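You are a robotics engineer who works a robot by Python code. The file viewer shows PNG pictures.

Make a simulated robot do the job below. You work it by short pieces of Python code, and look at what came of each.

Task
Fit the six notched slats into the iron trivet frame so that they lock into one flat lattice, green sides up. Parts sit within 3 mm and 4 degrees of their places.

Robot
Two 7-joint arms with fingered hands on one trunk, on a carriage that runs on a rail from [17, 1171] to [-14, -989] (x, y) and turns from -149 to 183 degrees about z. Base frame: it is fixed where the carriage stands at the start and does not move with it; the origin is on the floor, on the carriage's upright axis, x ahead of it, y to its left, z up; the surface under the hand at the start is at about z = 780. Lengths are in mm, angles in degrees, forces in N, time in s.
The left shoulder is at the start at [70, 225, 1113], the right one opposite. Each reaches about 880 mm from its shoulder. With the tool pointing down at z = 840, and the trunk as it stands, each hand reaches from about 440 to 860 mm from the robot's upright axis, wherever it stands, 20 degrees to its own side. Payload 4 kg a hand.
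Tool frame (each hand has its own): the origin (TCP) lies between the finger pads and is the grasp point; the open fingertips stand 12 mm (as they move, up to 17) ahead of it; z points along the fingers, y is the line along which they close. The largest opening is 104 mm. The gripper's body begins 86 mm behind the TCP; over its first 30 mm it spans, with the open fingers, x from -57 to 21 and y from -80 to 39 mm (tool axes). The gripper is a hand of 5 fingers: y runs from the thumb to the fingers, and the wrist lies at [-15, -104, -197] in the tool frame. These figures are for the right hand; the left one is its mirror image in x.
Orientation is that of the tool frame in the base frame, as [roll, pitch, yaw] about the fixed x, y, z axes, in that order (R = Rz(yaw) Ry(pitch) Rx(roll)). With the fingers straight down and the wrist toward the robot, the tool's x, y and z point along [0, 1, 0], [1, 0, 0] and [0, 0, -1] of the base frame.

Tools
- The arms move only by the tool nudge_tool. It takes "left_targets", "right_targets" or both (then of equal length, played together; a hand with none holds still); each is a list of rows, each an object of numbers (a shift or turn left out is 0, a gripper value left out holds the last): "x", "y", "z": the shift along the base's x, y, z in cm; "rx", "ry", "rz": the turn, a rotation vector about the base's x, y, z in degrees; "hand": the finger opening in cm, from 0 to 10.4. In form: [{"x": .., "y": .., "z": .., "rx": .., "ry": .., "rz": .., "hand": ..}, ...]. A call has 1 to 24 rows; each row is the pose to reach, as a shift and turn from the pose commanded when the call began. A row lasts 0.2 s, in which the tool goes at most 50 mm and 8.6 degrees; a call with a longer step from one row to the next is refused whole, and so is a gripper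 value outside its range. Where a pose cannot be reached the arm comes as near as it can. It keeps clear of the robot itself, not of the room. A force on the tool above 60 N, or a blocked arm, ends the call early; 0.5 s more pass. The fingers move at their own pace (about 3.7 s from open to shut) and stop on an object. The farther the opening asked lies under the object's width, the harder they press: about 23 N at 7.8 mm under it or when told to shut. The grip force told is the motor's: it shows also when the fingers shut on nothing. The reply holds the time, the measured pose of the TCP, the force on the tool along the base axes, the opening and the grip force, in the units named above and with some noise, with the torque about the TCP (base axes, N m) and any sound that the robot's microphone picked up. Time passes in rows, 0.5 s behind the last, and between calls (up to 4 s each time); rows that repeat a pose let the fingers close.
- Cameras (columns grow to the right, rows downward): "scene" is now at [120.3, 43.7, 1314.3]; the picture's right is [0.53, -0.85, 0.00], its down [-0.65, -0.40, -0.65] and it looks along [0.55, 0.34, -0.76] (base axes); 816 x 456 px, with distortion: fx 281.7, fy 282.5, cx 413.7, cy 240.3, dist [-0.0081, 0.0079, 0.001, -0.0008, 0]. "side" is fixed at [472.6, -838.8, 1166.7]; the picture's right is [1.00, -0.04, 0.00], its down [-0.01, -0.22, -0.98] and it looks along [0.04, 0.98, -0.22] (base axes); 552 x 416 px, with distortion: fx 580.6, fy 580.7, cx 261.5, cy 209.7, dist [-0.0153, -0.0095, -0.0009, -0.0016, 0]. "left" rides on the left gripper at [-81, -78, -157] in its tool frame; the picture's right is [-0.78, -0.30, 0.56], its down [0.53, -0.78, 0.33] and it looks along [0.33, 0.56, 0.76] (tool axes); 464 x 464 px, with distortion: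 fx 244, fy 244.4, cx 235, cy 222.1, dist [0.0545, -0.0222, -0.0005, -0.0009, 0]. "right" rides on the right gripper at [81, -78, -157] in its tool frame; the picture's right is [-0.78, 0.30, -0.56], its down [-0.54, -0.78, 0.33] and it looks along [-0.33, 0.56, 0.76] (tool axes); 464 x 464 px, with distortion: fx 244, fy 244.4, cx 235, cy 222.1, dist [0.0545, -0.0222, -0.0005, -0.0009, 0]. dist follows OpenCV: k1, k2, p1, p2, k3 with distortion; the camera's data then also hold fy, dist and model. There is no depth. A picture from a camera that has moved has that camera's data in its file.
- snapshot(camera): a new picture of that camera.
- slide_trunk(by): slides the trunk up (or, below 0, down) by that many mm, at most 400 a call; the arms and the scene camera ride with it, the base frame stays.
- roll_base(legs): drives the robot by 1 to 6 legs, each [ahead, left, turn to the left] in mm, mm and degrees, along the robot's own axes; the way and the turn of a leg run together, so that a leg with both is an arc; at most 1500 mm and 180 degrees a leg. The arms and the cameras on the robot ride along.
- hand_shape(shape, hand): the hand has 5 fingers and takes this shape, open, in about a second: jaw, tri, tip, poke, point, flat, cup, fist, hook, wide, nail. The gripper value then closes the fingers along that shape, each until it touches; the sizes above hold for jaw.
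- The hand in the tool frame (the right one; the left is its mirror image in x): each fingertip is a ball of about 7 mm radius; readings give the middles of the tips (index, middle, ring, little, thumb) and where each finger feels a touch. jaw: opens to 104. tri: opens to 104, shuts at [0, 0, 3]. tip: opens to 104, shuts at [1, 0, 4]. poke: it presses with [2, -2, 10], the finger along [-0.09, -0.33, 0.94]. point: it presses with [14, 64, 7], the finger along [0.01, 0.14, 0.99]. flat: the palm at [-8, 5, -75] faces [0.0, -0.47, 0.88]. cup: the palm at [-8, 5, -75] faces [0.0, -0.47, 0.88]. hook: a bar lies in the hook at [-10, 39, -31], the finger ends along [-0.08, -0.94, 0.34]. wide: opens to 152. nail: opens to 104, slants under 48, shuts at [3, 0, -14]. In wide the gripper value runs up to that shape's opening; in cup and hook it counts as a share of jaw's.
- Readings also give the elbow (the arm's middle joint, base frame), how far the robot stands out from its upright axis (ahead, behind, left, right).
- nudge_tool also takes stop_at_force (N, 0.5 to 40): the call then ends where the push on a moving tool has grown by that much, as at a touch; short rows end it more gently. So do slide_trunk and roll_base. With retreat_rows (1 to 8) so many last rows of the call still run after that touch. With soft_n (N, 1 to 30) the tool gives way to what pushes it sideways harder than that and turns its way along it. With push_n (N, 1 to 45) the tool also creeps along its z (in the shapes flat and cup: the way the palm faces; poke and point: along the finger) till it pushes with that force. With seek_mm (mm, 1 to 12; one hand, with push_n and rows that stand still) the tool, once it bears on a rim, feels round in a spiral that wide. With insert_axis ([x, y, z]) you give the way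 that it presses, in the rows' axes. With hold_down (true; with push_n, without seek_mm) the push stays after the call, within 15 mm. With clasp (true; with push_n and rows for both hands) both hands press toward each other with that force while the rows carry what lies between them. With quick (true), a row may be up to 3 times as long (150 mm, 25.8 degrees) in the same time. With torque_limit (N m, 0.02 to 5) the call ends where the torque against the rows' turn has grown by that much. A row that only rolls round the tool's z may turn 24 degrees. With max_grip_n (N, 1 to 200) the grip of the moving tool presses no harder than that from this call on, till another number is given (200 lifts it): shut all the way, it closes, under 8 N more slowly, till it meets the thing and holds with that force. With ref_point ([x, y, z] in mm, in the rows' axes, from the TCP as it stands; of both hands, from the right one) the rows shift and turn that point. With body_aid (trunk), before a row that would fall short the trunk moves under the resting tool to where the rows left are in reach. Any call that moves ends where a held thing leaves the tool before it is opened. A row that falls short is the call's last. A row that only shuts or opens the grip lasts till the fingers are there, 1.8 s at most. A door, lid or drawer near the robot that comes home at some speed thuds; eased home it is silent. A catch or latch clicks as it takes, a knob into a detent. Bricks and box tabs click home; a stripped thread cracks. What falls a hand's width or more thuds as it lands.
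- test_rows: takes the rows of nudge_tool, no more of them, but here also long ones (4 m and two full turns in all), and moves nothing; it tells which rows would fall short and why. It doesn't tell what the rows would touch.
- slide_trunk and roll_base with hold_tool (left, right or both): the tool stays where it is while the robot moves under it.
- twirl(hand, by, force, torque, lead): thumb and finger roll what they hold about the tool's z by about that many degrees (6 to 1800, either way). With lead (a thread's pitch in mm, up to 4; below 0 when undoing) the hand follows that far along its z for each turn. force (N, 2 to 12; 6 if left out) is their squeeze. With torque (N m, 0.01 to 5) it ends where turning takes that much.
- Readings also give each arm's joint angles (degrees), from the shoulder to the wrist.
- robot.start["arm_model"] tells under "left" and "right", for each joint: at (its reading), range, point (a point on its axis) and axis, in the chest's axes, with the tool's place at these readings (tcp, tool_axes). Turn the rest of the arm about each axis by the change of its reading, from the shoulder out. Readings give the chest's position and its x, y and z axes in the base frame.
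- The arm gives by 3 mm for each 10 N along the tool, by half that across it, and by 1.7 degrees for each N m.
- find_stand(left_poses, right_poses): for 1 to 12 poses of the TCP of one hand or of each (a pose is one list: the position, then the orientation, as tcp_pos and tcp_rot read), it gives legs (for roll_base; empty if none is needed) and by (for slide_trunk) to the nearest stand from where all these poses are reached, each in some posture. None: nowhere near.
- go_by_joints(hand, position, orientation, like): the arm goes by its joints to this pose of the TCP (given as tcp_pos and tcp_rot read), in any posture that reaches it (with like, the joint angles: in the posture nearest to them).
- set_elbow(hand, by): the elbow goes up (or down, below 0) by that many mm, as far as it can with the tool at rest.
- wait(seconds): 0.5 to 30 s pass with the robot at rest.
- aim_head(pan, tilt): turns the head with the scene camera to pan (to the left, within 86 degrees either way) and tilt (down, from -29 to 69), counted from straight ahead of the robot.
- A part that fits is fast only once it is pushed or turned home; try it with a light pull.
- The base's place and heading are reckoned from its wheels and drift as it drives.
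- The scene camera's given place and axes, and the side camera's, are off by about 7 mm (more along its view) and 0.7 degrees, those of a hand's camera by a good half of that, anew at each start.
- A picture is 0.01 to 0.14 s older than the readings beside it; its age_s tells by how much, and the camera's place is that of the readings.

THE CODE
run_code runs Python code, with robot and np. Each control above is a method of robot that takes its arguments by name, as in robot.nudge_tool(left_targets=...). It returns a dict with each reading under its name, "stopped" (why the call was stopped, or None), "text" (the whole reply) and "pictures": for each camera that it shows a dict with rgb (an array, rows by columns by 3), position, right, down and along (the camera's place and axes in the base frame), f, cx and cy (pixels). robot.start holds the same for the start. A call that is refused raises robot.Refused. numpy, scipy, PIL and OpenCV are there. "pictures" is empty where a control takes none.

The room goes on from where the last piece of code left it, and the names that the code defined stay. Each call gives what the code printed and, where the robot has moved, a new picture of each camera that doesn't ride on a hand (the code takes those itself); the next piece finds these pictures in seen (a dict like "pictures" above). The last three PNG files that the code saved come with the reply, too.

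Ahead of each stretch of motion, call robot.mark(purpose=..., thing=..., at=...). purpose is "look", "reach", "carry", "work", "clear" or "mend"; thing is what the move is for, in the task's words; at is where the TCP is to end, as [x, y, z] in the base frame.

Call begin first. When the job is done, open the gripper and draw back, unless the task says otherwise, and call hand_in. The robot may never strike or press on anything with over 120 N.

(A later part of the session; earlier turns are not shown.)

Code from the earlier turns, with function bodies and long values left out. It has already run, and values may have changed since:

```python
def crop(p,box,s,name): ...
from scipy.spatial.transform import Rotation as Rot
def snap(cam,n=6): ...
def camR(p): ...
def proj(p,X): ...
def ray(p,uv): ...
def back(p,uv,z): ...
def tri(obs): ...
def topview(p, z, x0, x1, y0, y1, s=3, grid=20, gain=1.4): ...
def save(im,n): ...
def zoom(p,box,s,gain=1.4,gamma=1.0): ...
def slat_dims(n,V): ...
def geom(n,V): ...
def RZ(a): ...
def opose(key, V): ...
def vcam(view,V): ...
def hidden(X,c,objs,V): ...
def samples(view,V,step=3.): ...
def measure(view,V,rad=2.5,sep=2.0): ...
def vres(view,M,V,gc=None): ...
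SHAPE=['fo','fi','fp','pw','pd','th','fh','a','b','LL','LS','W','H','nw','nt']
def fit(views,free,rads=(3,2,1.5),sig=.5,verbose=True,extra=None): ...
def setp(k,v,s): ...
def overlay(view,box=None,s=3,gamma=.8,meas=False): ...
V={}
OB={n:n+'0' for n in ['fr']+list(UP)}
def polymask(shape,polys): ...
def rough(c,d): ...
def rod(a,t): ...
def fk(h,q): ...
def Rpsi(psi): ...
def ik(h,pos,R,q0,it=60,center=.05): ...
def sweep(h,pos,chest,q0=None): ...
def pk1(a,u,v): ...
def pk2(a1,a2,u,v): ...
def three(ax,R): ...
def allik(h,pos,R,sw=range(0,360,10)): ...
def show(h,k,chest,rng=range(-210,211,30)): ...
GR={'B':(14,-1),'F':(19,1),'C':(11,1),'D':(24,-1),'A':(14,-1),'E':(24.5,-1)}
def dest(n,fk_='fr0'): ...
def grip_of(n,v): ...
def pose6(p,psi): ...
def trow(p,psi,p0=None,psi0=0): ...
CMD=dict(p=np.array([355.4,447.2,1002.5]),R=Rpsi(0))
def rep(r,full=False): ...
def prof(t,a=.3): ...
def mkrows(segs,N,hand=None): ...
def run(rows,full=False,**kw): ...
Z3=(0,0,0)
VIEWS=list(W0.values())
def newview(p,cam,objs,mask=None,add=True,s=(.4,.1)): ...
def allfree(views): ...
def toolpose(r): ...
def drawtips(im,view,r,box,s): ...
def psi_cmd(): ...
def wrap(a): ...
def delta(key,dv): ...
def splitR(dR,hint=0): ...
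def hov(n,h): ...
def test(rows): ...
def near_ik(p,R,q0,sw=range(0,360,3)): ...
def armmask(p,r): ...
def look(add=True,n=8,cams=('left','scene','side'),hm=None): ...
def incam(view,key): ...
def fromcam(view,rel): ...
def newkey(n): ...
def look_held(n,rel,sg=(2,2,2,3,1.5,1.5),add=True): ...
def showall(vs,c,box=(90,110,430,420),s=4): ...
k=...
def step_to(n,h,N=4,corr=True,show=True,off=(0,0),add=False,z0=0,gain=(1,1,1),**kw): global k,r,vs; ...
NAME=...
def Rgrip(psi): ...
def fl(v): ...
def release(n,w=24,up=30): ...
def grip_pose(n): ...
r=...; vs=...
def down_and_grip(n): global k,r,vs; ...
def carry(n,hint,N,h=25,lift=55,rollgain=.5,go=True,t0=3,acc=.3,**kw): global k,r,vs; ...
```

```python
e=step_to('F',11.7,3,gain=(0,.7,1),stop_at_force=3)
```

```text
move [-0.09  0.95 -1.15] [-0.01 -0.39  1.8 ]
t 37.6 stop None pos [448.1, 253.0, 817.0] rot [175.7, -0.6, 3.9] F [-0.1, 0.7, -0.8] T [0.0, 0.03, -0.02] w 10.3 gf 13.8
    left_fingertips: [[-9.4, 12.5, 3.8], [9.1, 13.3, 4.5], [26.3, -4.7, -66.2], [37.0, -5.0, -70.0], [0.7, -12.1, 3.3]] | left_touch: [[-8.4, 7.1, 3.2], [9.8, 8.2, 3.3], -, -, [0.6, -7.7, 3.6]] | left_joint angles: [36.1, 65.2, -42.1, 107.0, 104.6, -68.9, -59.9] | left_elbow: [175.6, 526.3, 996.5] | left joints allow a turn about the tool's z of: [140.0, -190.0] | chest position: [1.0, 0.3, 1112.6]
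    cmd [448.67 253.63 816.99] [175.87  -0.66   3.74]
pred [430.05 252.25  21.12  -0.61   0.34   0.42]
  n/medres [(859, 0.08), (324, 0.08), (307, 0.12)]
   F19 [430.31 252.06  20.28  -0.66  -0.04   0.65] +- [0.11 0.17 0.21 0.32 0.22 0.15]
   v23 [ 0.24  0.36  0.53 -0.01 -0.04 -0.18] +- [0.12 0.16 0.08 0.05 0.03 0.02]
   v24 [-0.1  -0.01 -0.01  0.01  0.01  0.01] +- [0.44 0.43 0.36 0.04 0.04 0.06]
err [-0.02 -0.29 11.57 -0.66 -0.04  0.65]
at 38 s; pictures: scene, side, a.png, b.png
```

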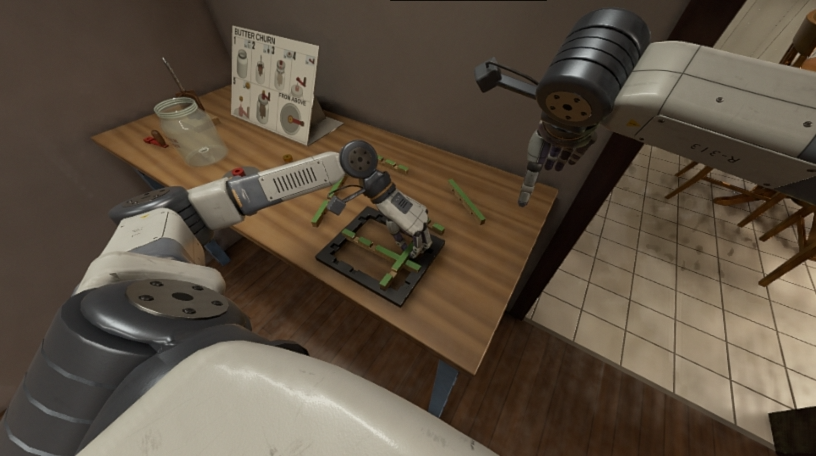

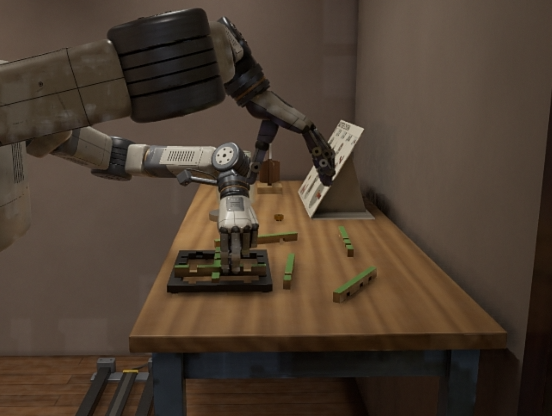

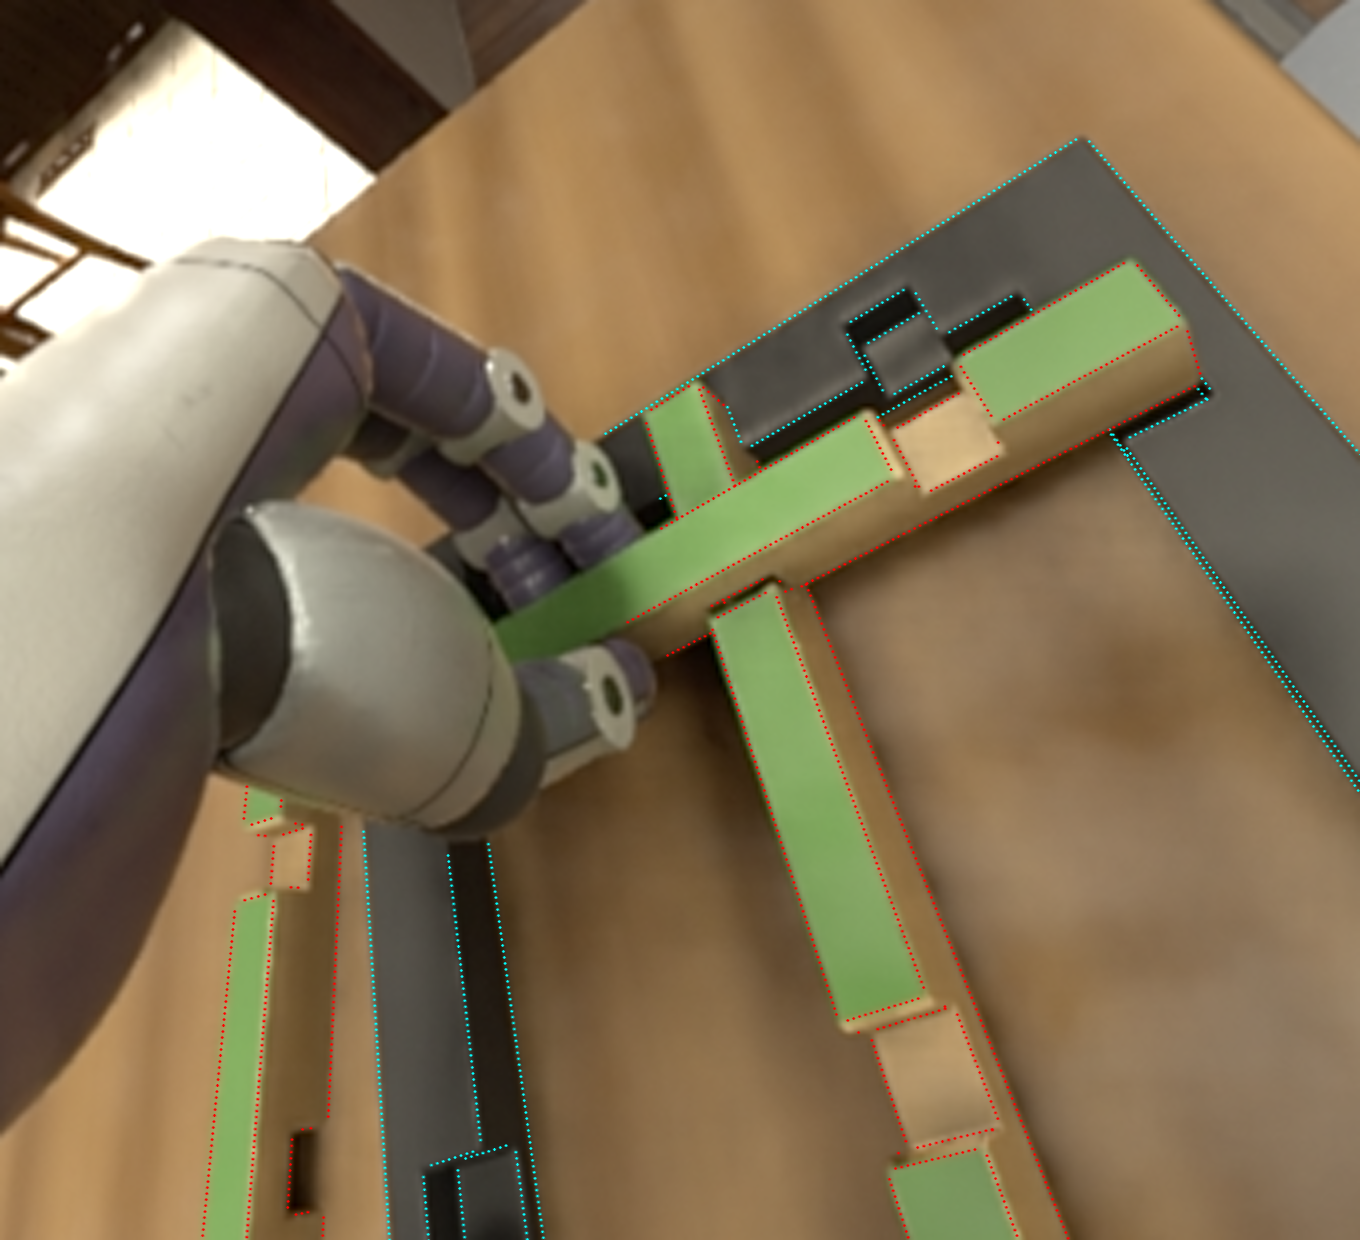

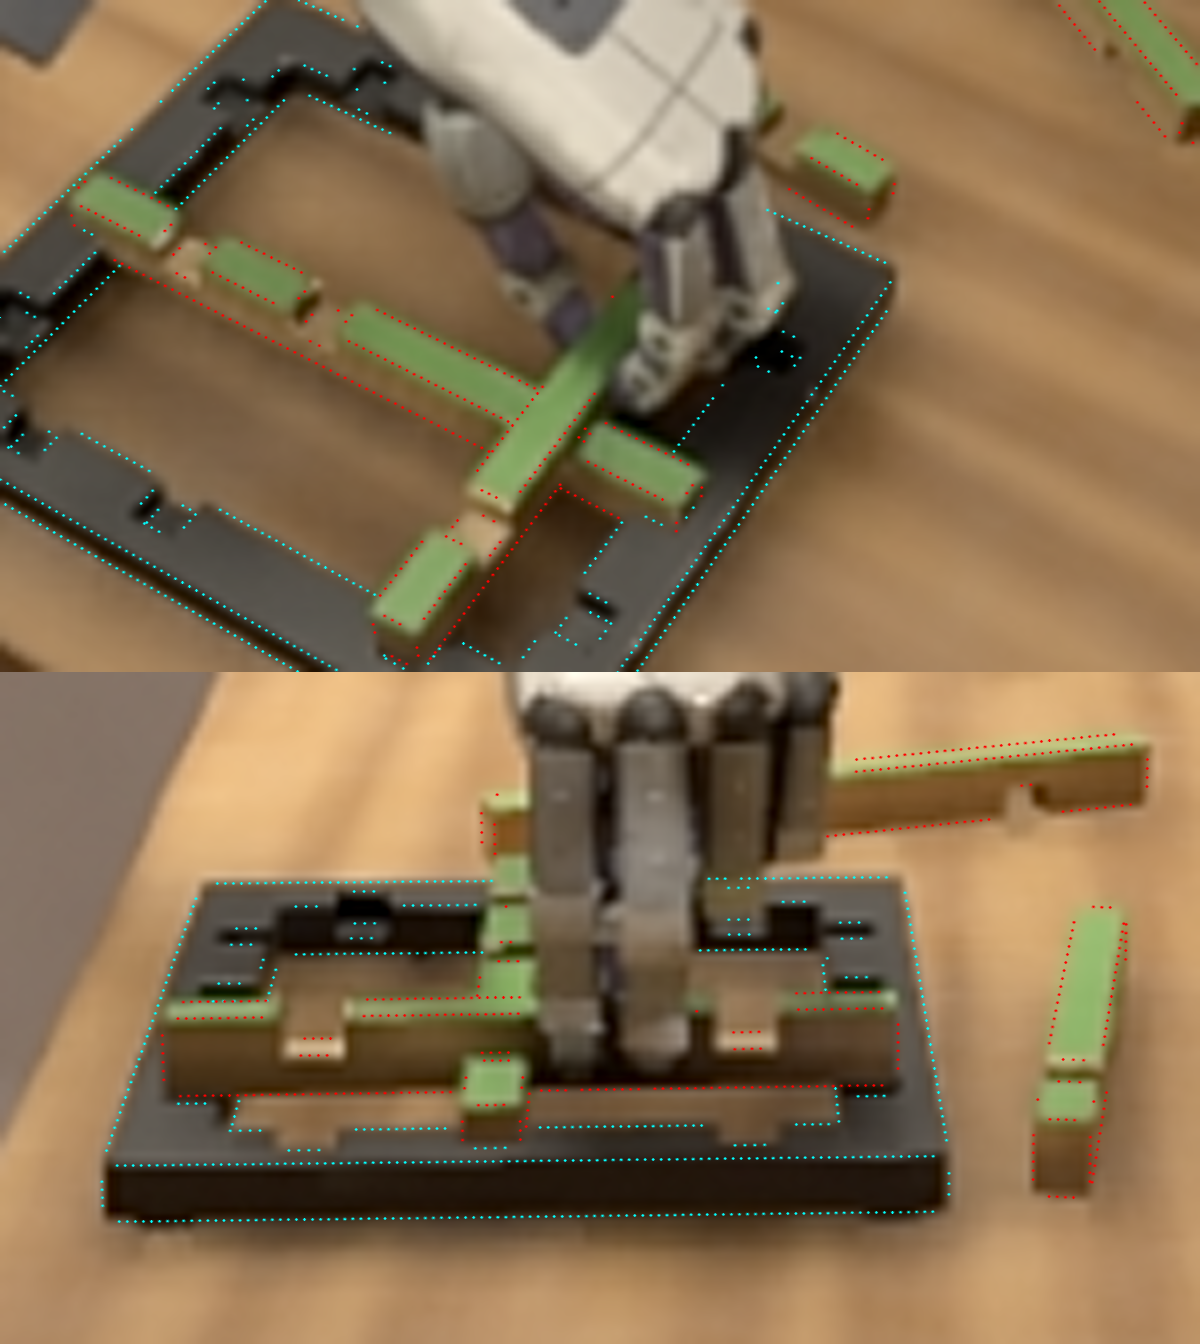

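```python
def ends(n,e):
    L=slat_dims(n,V)[0]/2;lat,lon=(e[0],e[1]) if n in 'ABC' else (e[1],e[0]);t=np.radians(e[5])*L
    print('end side errors',round(lat-t,2),round(lat+t,2),'along',round(lon,2));return max(abs(lat-t),abs(lat+t),abs(lon))
e=step_to('F',10.2,3,gain=(0,0,1),stop_at_force=3)
if ends('F',e)<.55:
    e=step_to('F',6,4,gain=(0,0,.7),stop_at_force=3);ends('F',e)
```

```text
move [ 0.04  0.09 -1.37] [ 0.    0.   -0.65]
t 38.5 stop None pos [448.9, 252.7, 814.7] rot [175.7, -0.6, 3.4] F [0.7, -0.3, 0.4] T [0.01, 0.01, -0.05] w 10.4 gf 13.9
    left_fingertips: [[-8.8, 11.7, 3.4], [9.3, 12.0, 3.8], [26.3, -4.7, -66.2], [37.0, -5.0, -70.0], [0.7, -12.1, 3.3]] | left_touch: [[-8.1, 7.1, 3.8], [9.7, 7.5, 3.1], -, -, [0.9, -6.4, 2.6]] | left_joint angles: [36.1, 64.9, -42.2, 106.7, 104.6, -69.1, -60.4] | left_elbow: [175.3, 526.7, 997.3] | left joints allow a turn about the tool's z of: [140.0, -190.0] | chest position: [0.9, 0.3, 1112.6]
    cmd [448.71 253.72 815.62] [175.87  -0.66   3.09]
pred [429.8  251.99  18.89  -0.61   0.02   0.42]
  n/medres [(860, 0.07), (320, 0.09), (296, 0.12)]
   F20 [430.48 251.59  18.71  -0.88   0.08   0.55] +- [0.11 0.17 0.22 0.32 0.23 0.15]
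   v25 [-0.35  0.38  0.5  -0.05  0.04 -0.11] +- [0.11 0.16 0.07 0.05 0.03 0.02]
   v26 [-0.12 -0.03  0.03  0.01 -0.    0.01] +- [0.44 0.44 0.36 0.04 0.04 0.06]
err [ 0.15 -0.76 10.   -0.88  0.08  0.54]
end side errors -1.61 0.08 along 0.15
at 39 s; pictures: scene, side, a.png, b.png
```

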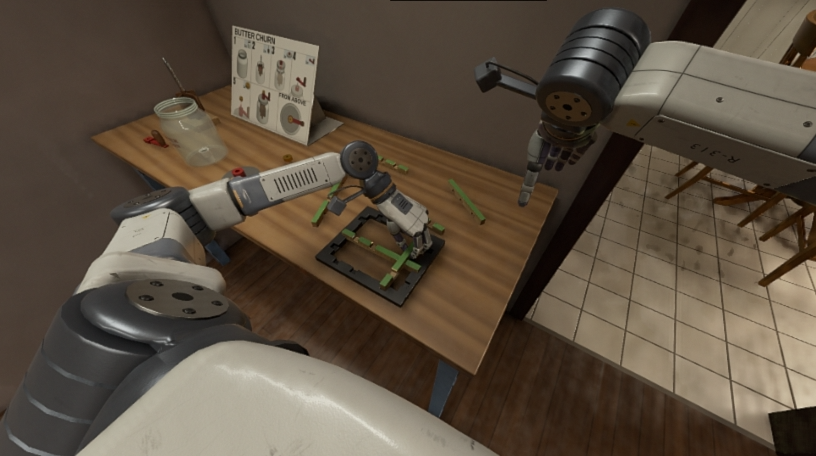

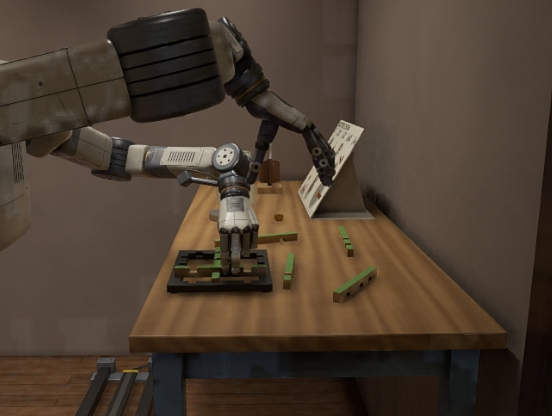

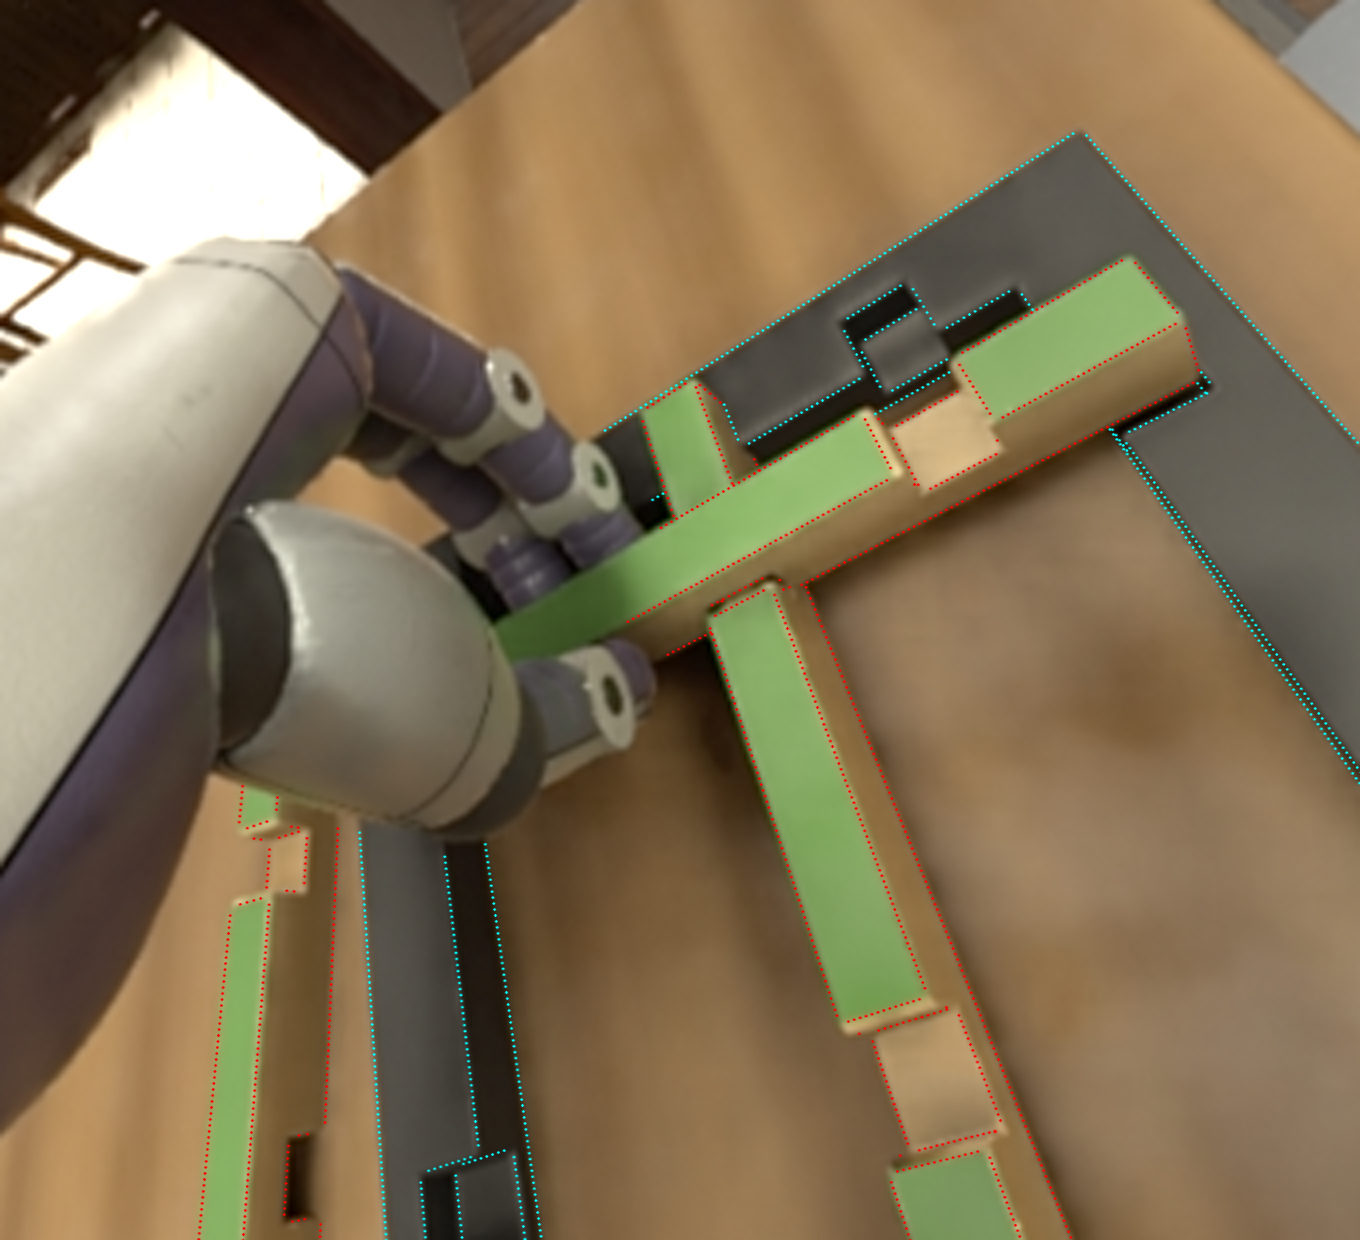

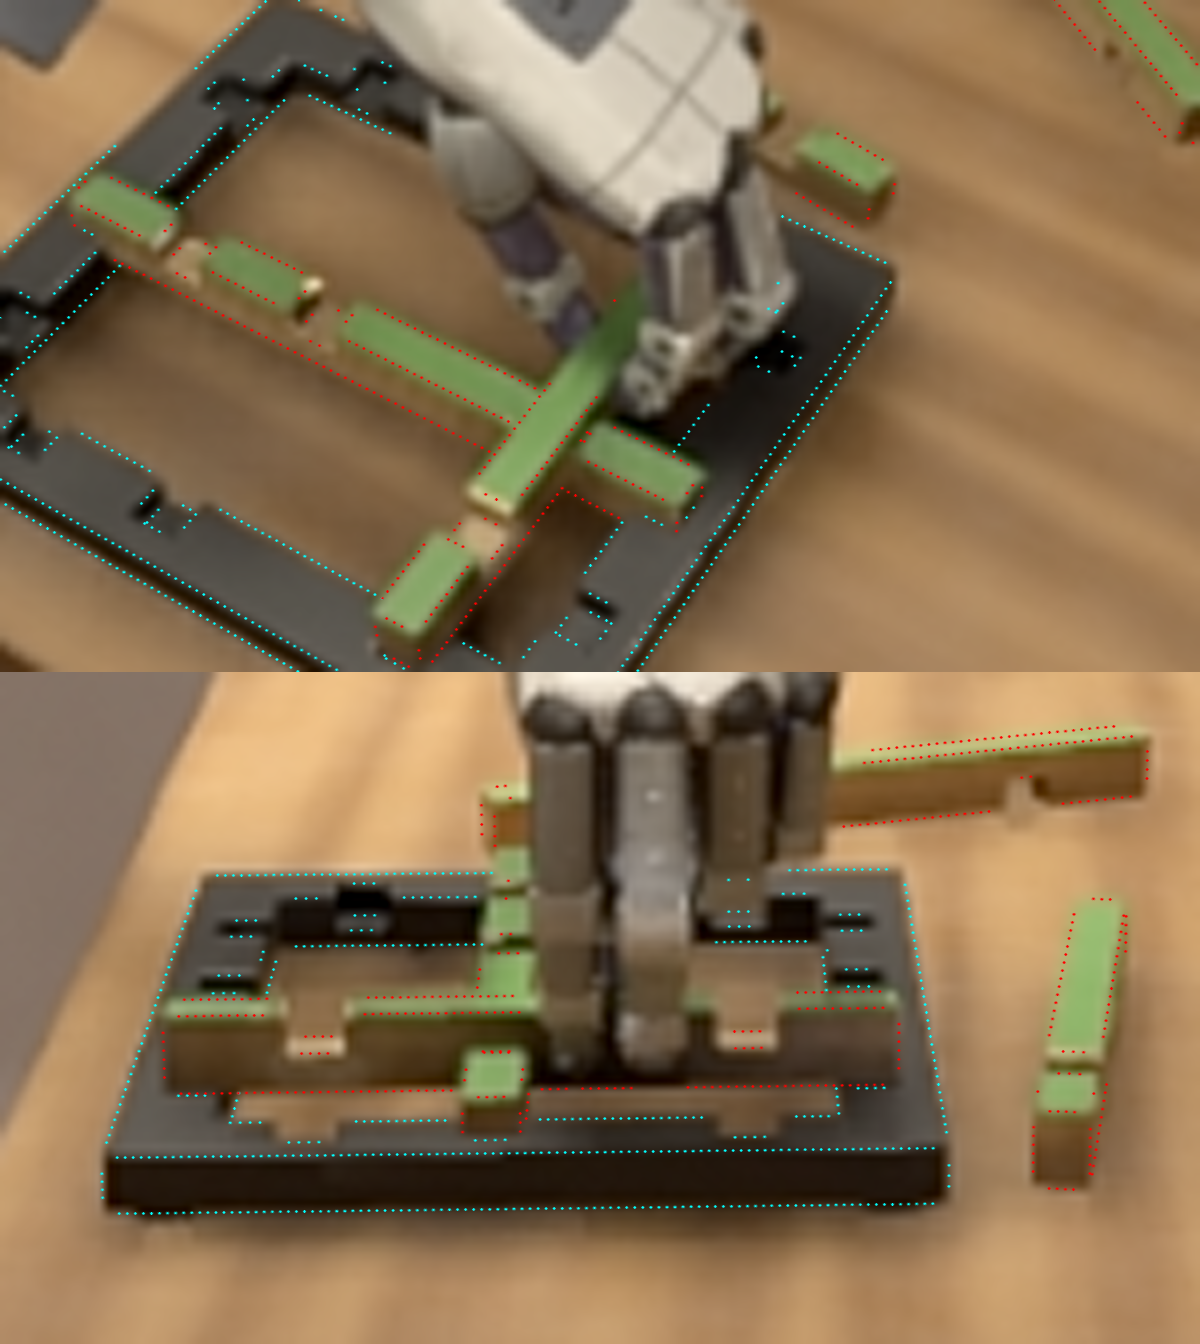

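```python
e=step_to('F',9.7,2,gain=(0,0,1.15),stop_at_force=3)
if ends('F',e)<.6:
    e=step_to('F',6,4,gain=(0,0,.7),stop_at_force=3);ends('F',e)
```

```text
move [-0.12  0.57 -0.3 ] [-0.   -0.   -0.62]
t 39.2 stop None pos [448.0, 254.0, 815.3] rot [175.7, -0.5, 2.4] F [-0.1, 0.3, 0.4] T [0.0, -0.02, -0.01] w 10.9 gf 14.2
    left_fingertips: [[-8.5, 11.2, 2.6], [9.3, 12.0, 3.8], [26.3, -4.7, -66.2], [37.0, -5.0, -70.0], [0.7, -12.1, 3.3]] | left_touch: [[-8.0, 7.6, 3.1], [9.3, 6.4, 2.2], -, -, [0.8, -6.5, 2.6]] | left_joint angles: [36.2, 64.7, -42.2, 106.3, 104.9, -69.9, -61.4] | left_elbow: [177.6, 527.1, 995.5] | left joints allow a turn about the tool's z of: [140.0, -190.0] | chest position: [0.8, 0.3, 1112.6]
    cmd [448.59 254.29 815.32] [175.87  -0.66   2.47]
pred [430.12 253.17  19.11  -0.96   0.11  -0.42]
  n/medres [(837, 0.08), (330, 0.09), (292, 0.12)]
   F21 [430.2  252.84  18.55  -2.34  -0.89  -0.12] +- [0.12 0.19 0.24 0.35 0.25 0.16]
   v27 [ 0.22 -0.11  0.48 -0.02 -0.04 -0.01] +- [0.12 0.18 0.1  0.05 0.03 0.02]
   v28 [-0.1  -0.08  0.06  0.    0.    0.01] +- [0.44 0.44 0.36 0.04 0.04 0.06]
err [-0.13  0.49  9.85 -2.34 -0.89 -0.13]
end side errors 0.69 0.29 along -0.13
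at 39 s; pictures: scene, side, a.png, b.png
```

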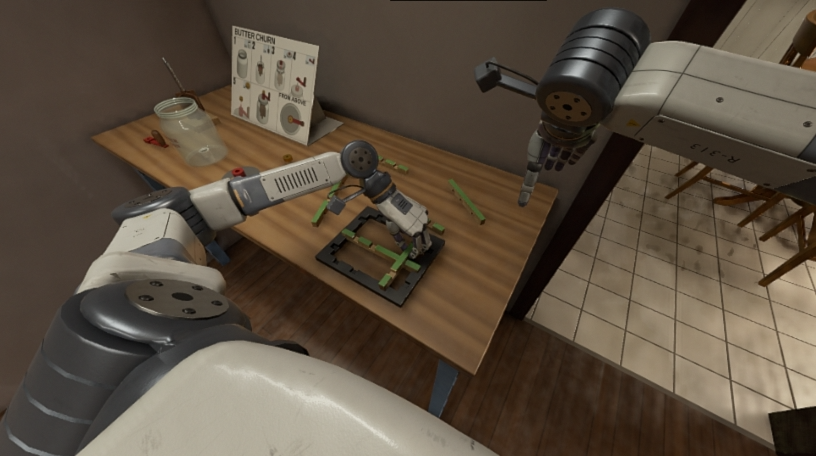

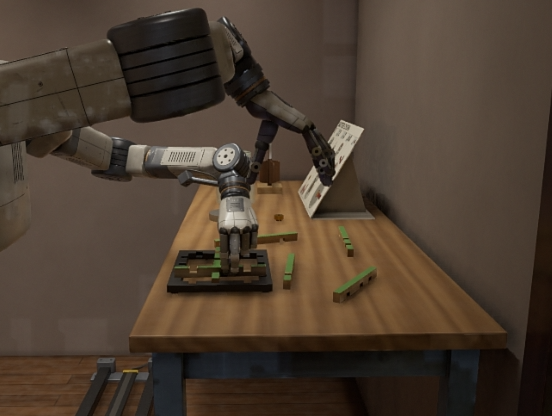

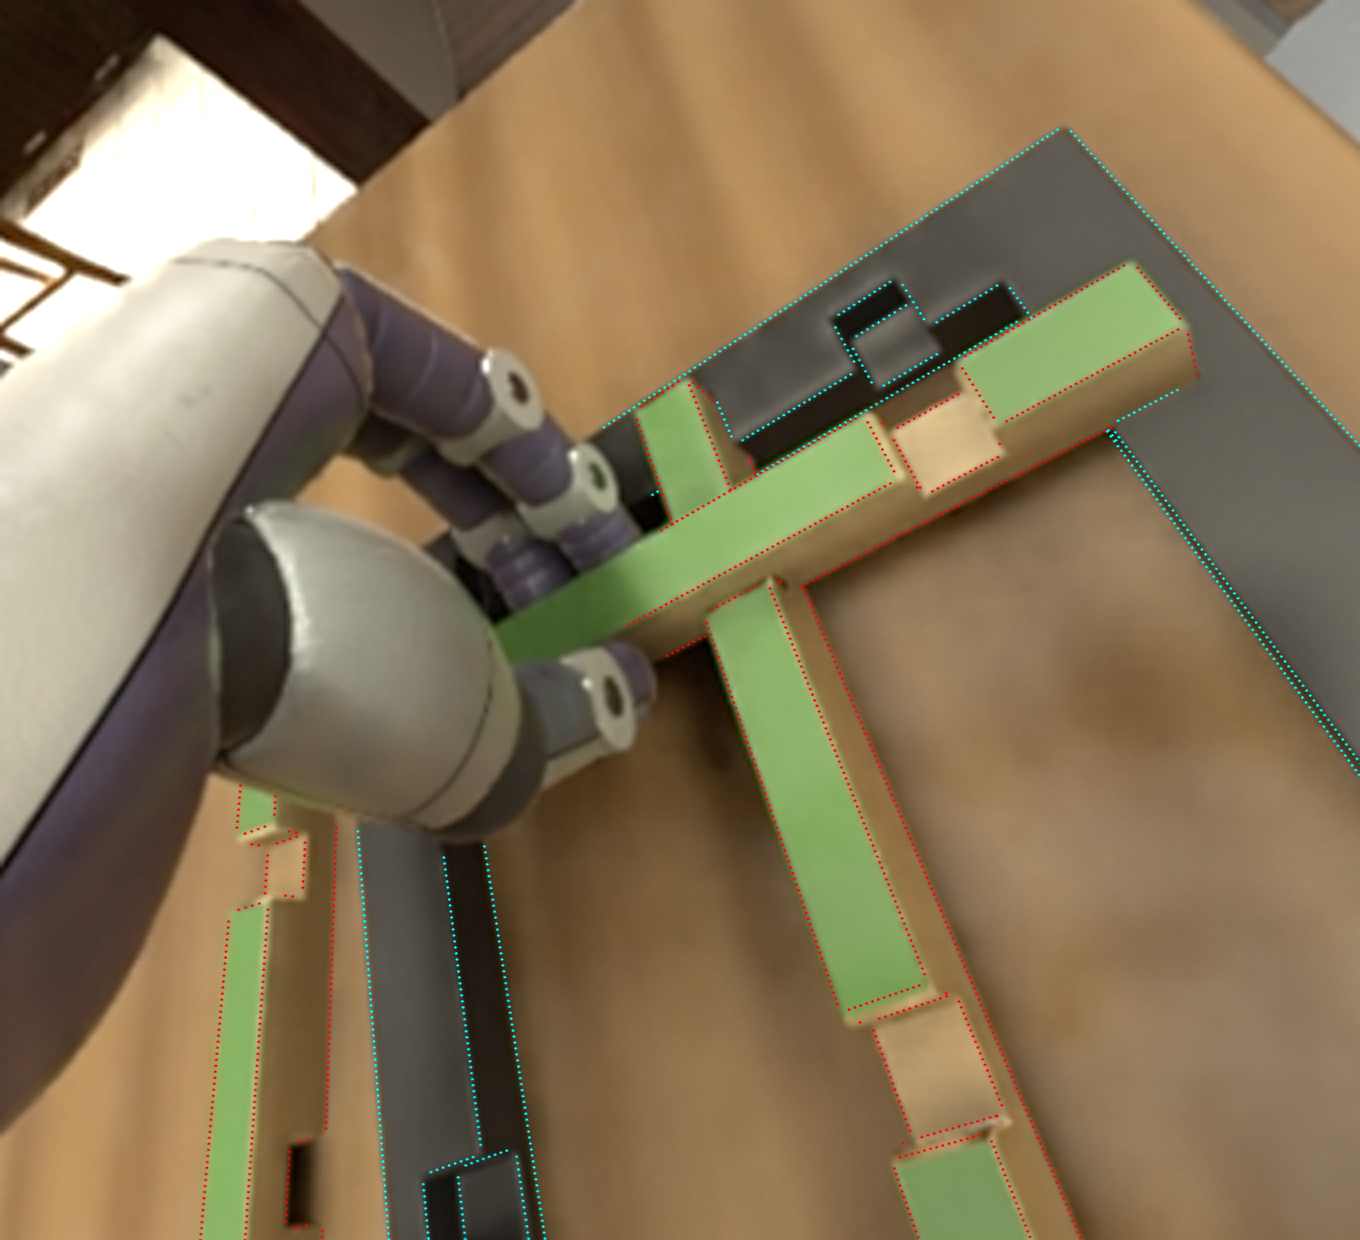

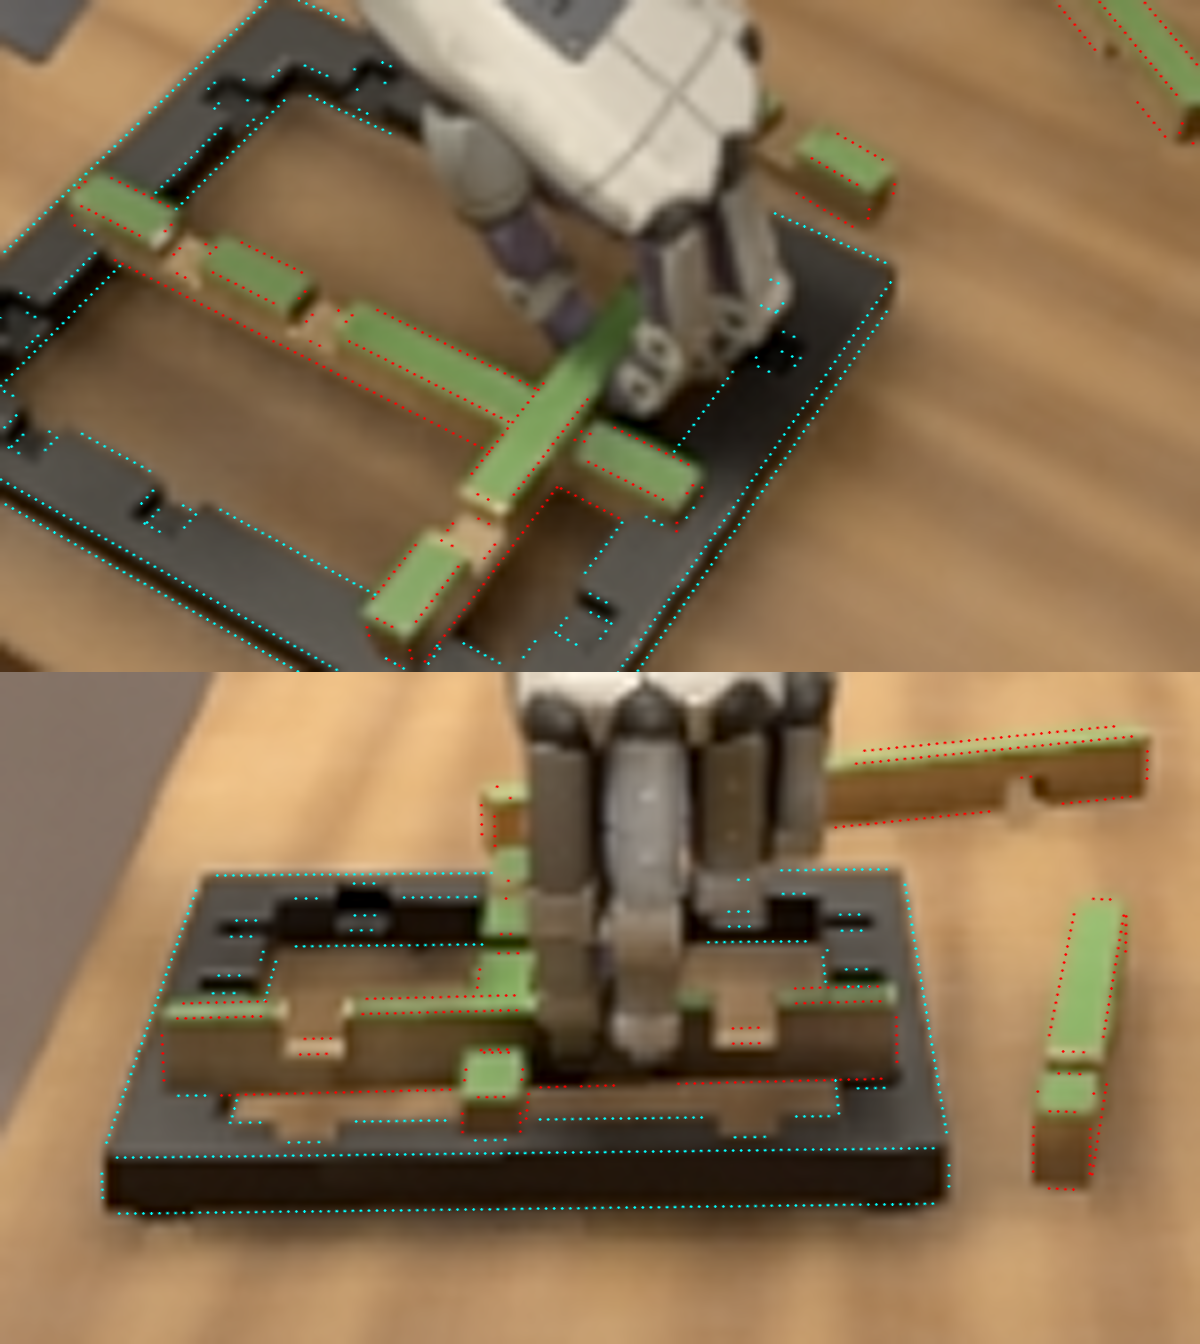

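```python
PLACED=['B']
def look_held(n,rel,sg=(2,2,2,3,1.5,1.5),add=True):
    k=newkey(n);OB[n]=k;ks=[]
    for m in PLACED:
        if m!=n: km=newkey(m);setp(km,np.r_[V[OB[m]][:2],8.85,0,0,V[OB[m]][5]],[.5,.5,.3,.5,.15,.2]);OB[m]=km;ks.append(km)
    vs=look(add);setp(k,fromcam(vs[0],rel),sg);print('pred',V[k])
    fit(vs,[k,vs[0]['ck'][1],vs[1]['ck'][1]]+ks,rads=(4,3,2,1.5,1.2),verbose=[k,vs[0]['ck'][1]])
    for m in PLACED: print('   placed',m,V[OB[m]]-hov(m,0))
    return vs,k
e=step_to('F',6,4,gain=(.3,0,0),stop_at_force=4);ends('F',e)
```

```text
move [ 0.13 -0.68 -3.83] [ 0.7  -0.    0.01]
t 40.4 stop None pos [448.6, 252.6, 811.4] rot [176.3, -0.7, 2.5] F [-0.2, -0.2, -0.5] T [-0.01, 0.01, 0.02] w 10.8 gf 13.9
    left_fingertips: [[-8.5, 11.2, 2.6], [7.5, 12.3, 3.0], [26.3, -4.7, -66.2], [37.0, -5.0, -70.0], [-0.2, -11.1, 3.2]] | left_touch: [[-8.3, 6.7, 2.9], [7.8, 6.8, 2.5], -, -, [-0.1, -6.3, 3.6]] | left_joint angles: [36.3, 64.5, -42.5, 106.4, 103.9, -69.8, -61.0] | left_elbow: [172.0, 524.9, 994.4] | left joints allow a turn about the tool's z of: [140.0, -190.0] | chest position: [0.9, 0.3, 1112.6]
    cmd [448.72 253.6  811.49] [176.57  -0.7    2.47]
pred [430.74 252.11  17.11  -1.73  -1.1   -0.14]
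  n/medres [(864, 0.06), (313, 0.08), (287, 0.11)]
   F22 [430.15 252.34  15.47  -1.98  -0.7   -0.13] +- [0.11 0.19 0.24 0.34 0.25 0.16]
   v29 [ 0.97  0.58  0.96  0.08 -0.02 -0.04] +- [0.17 0.2  0.11 0.05 0.05 0.03]
   placed B [-0.17  0.63  0.33 -0.3  -0.09 -0.1 ]
err [-0.18 -0.02  6.77 -1.98 -0.7  -0.14]
end side errors 0.2 -0.23 along -0.18
at 40 s; pictures: scene, side, a.png, b.png
```

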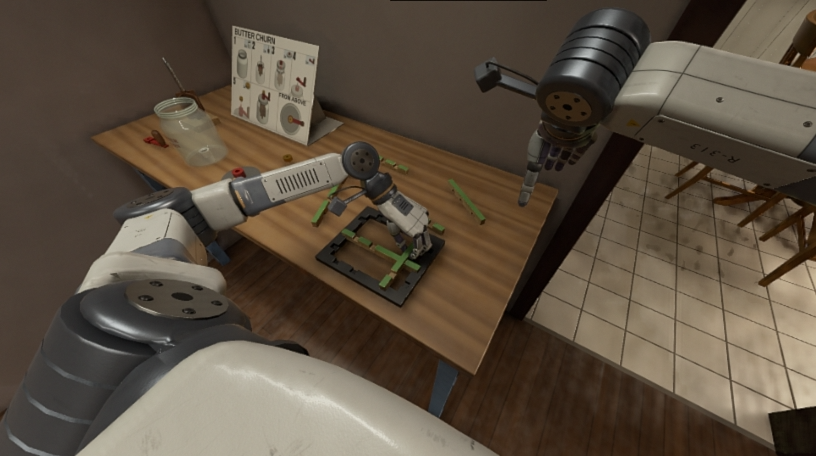

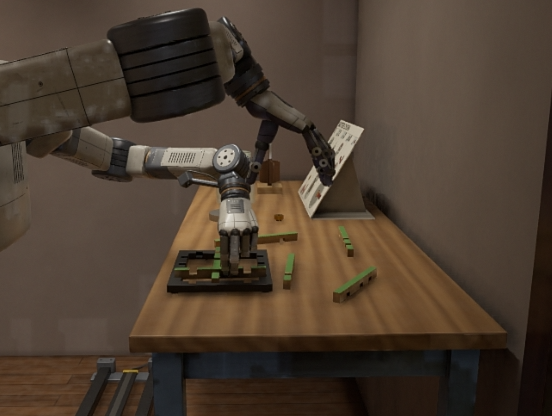

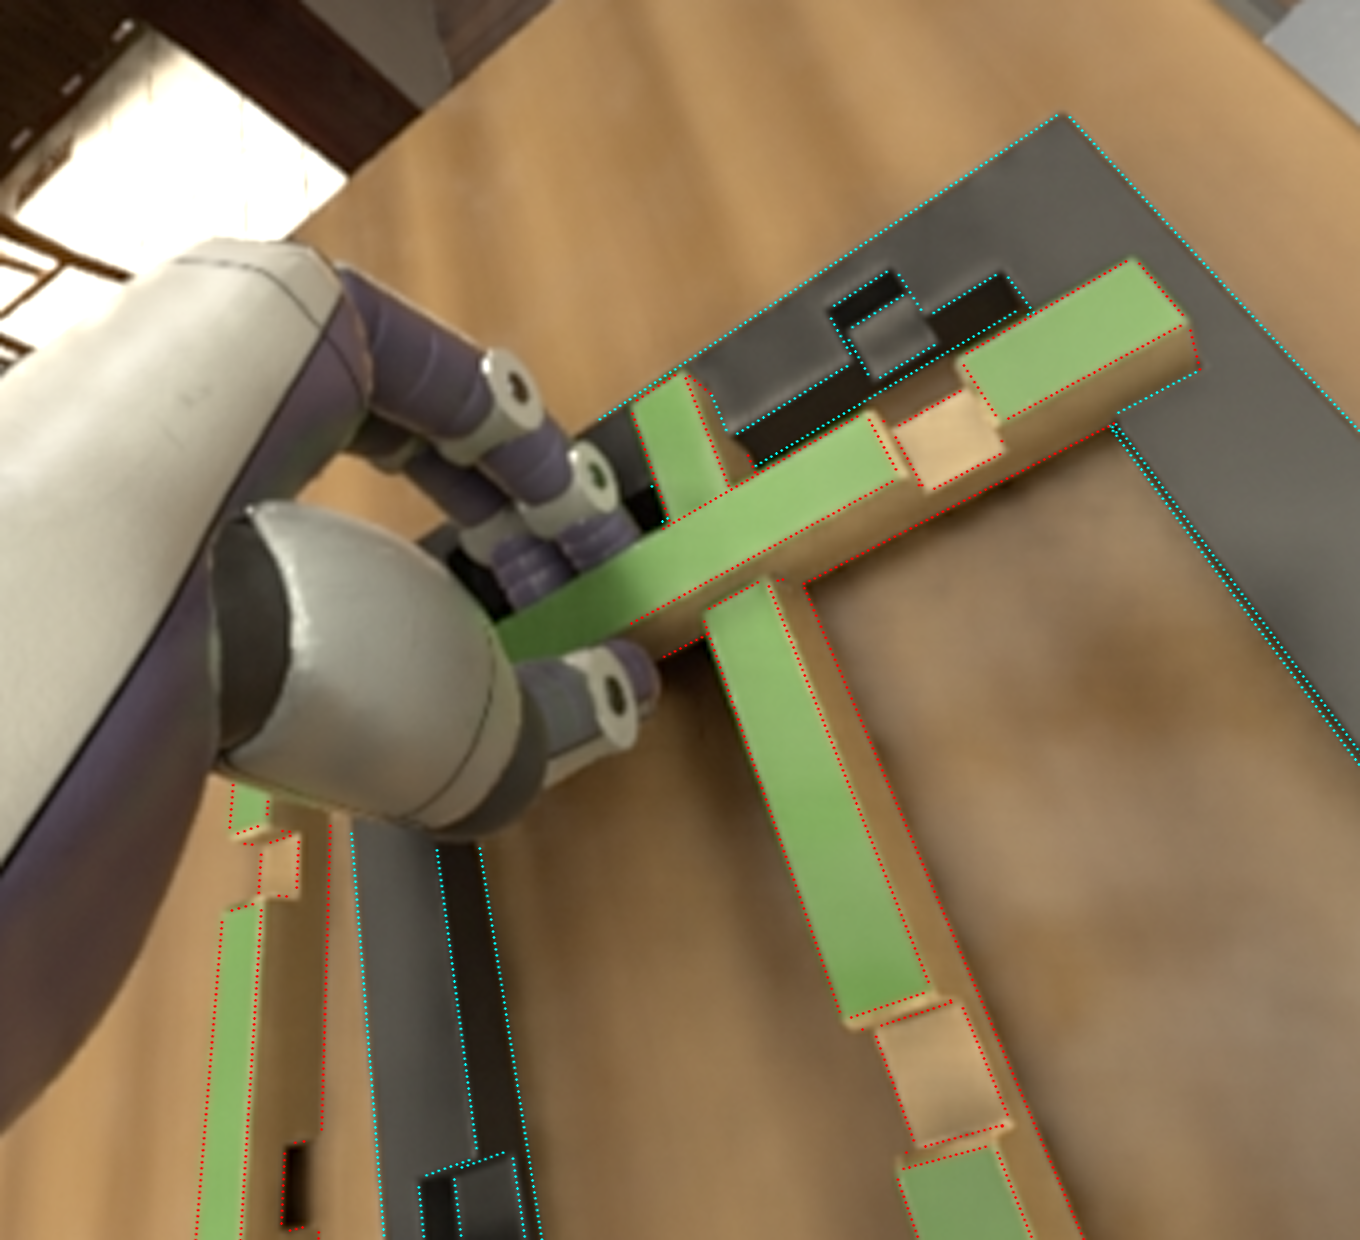

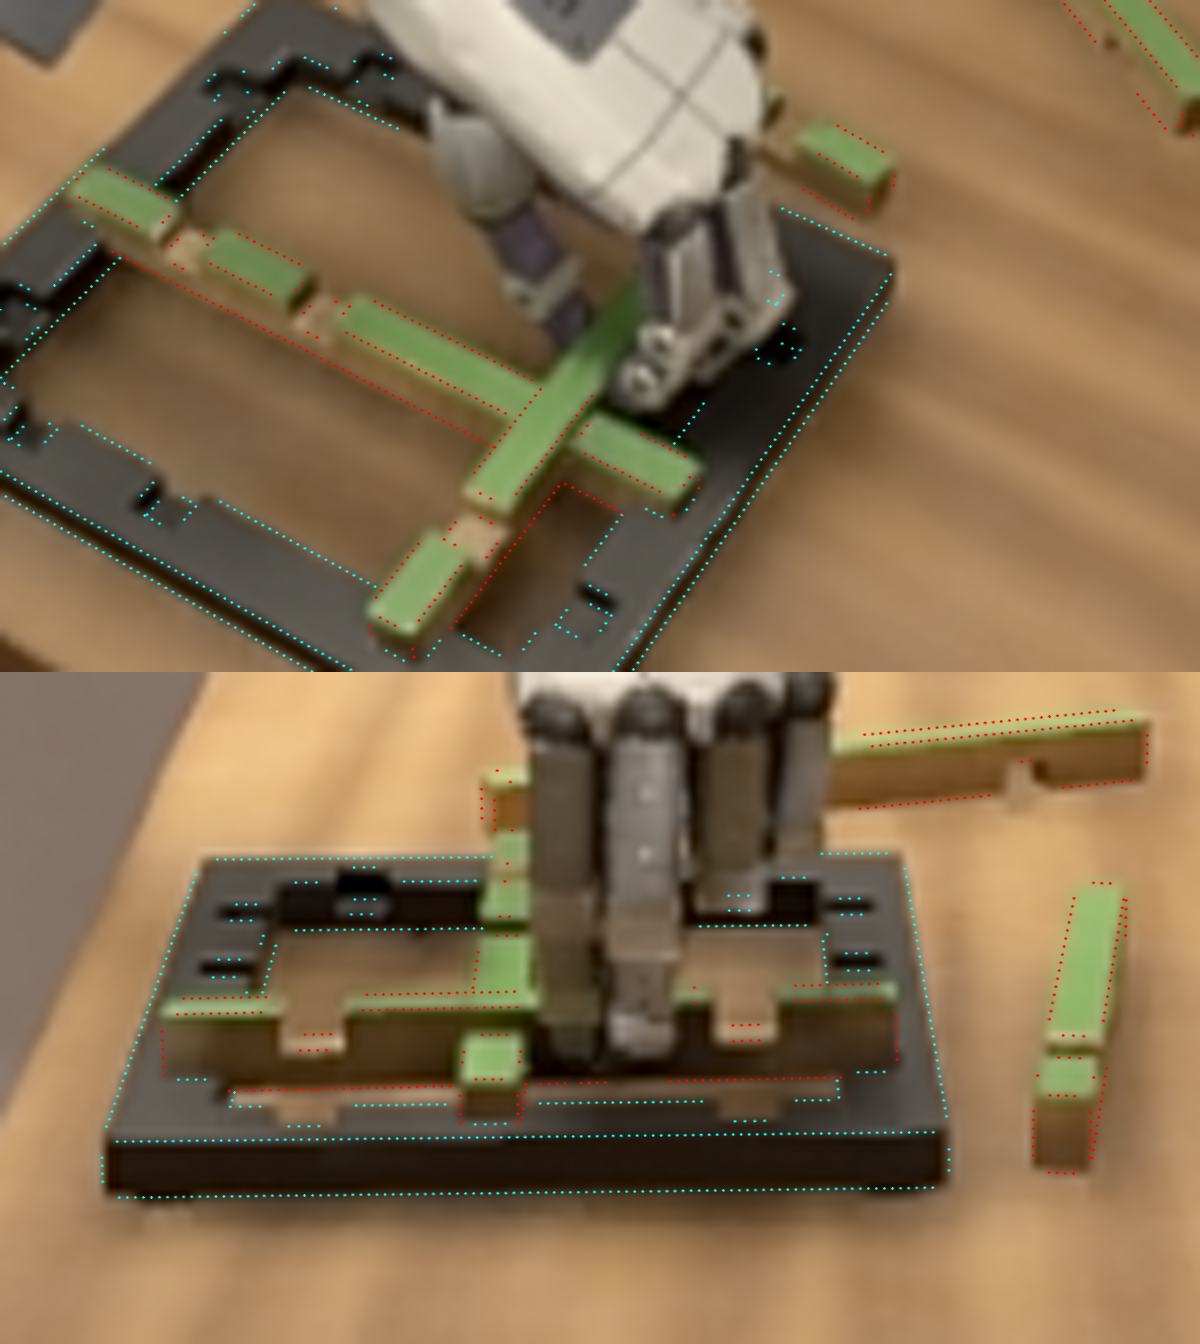

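```python
robot.mark(purpose='work',thing=NAME['F'],at=fl(CMD['p']-[0,0,7]))
e=step_to('F',-2.2,5,gain=(.6,.6,0),stop_at_force=6,add=True);ends('F',e)
```

```text
move [ 0.29 -0.3  -9.08] [1.19 0.42 0.01]
t 41.6 stop None pos [449.5, 253.6, 804.3] rot [177.7, -0.7, 2.4] F [0.8, -0.4, 3.2] T [0.01, 0.02, 0.02] w 10.8 gf 13.6
    left_fingertips: [[-8.5, 11.2, 2.6], [7.5, 12.3, 3.0], [26.3, -4.7, -66.2], [37.0, -5.0, -70.0], [-0.2, -11.1, 3.2]] | left_touch: [[-8.6, 7.6, 2.9], [8.1, 7.3, 2.2], -, -, [-0.3, -7.0, 2.3]] | left_joint angles: [36.5, 63.8, -43.3, 106.3, 102.0, -70.0, -60.2] | left_elbow: [177.5, 525.0, 989.8] | left joints allow a turn about the tool's z of: [140.0, -190.0] | chest position: [0.4, 0.1, 1112.7]
    cmd [449.01 253.31 802.41] [177.78  -0.33   2.47]
pred [430.8  252.84   8.59  -0.6   -0.47  -0.08]
  n/medres [(932, 0.07), (301, 0.1), (267, 0.13)]
   F24 [430.19 252.79   9.09  -0.25  -0.09  -0.02] +- [0.12 0.23 0.3  0.43 0.29 0.18]
   v31 [ 0.67 -0.28  0.05 -0.02  0.04 -0.05] +- [0.17 0.18 0.1  0.05 0.05 0.03]
   placed B [-0.16  0.63  0.28 -0.27 -0.08 -0.12]
err [-0.14  0.44  0.38 -0.25 -0.09 -0.03]
end side errors 0.48 0.4 along -0.14
at 42 s; pictures: scene, side, a.png, b.png
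```

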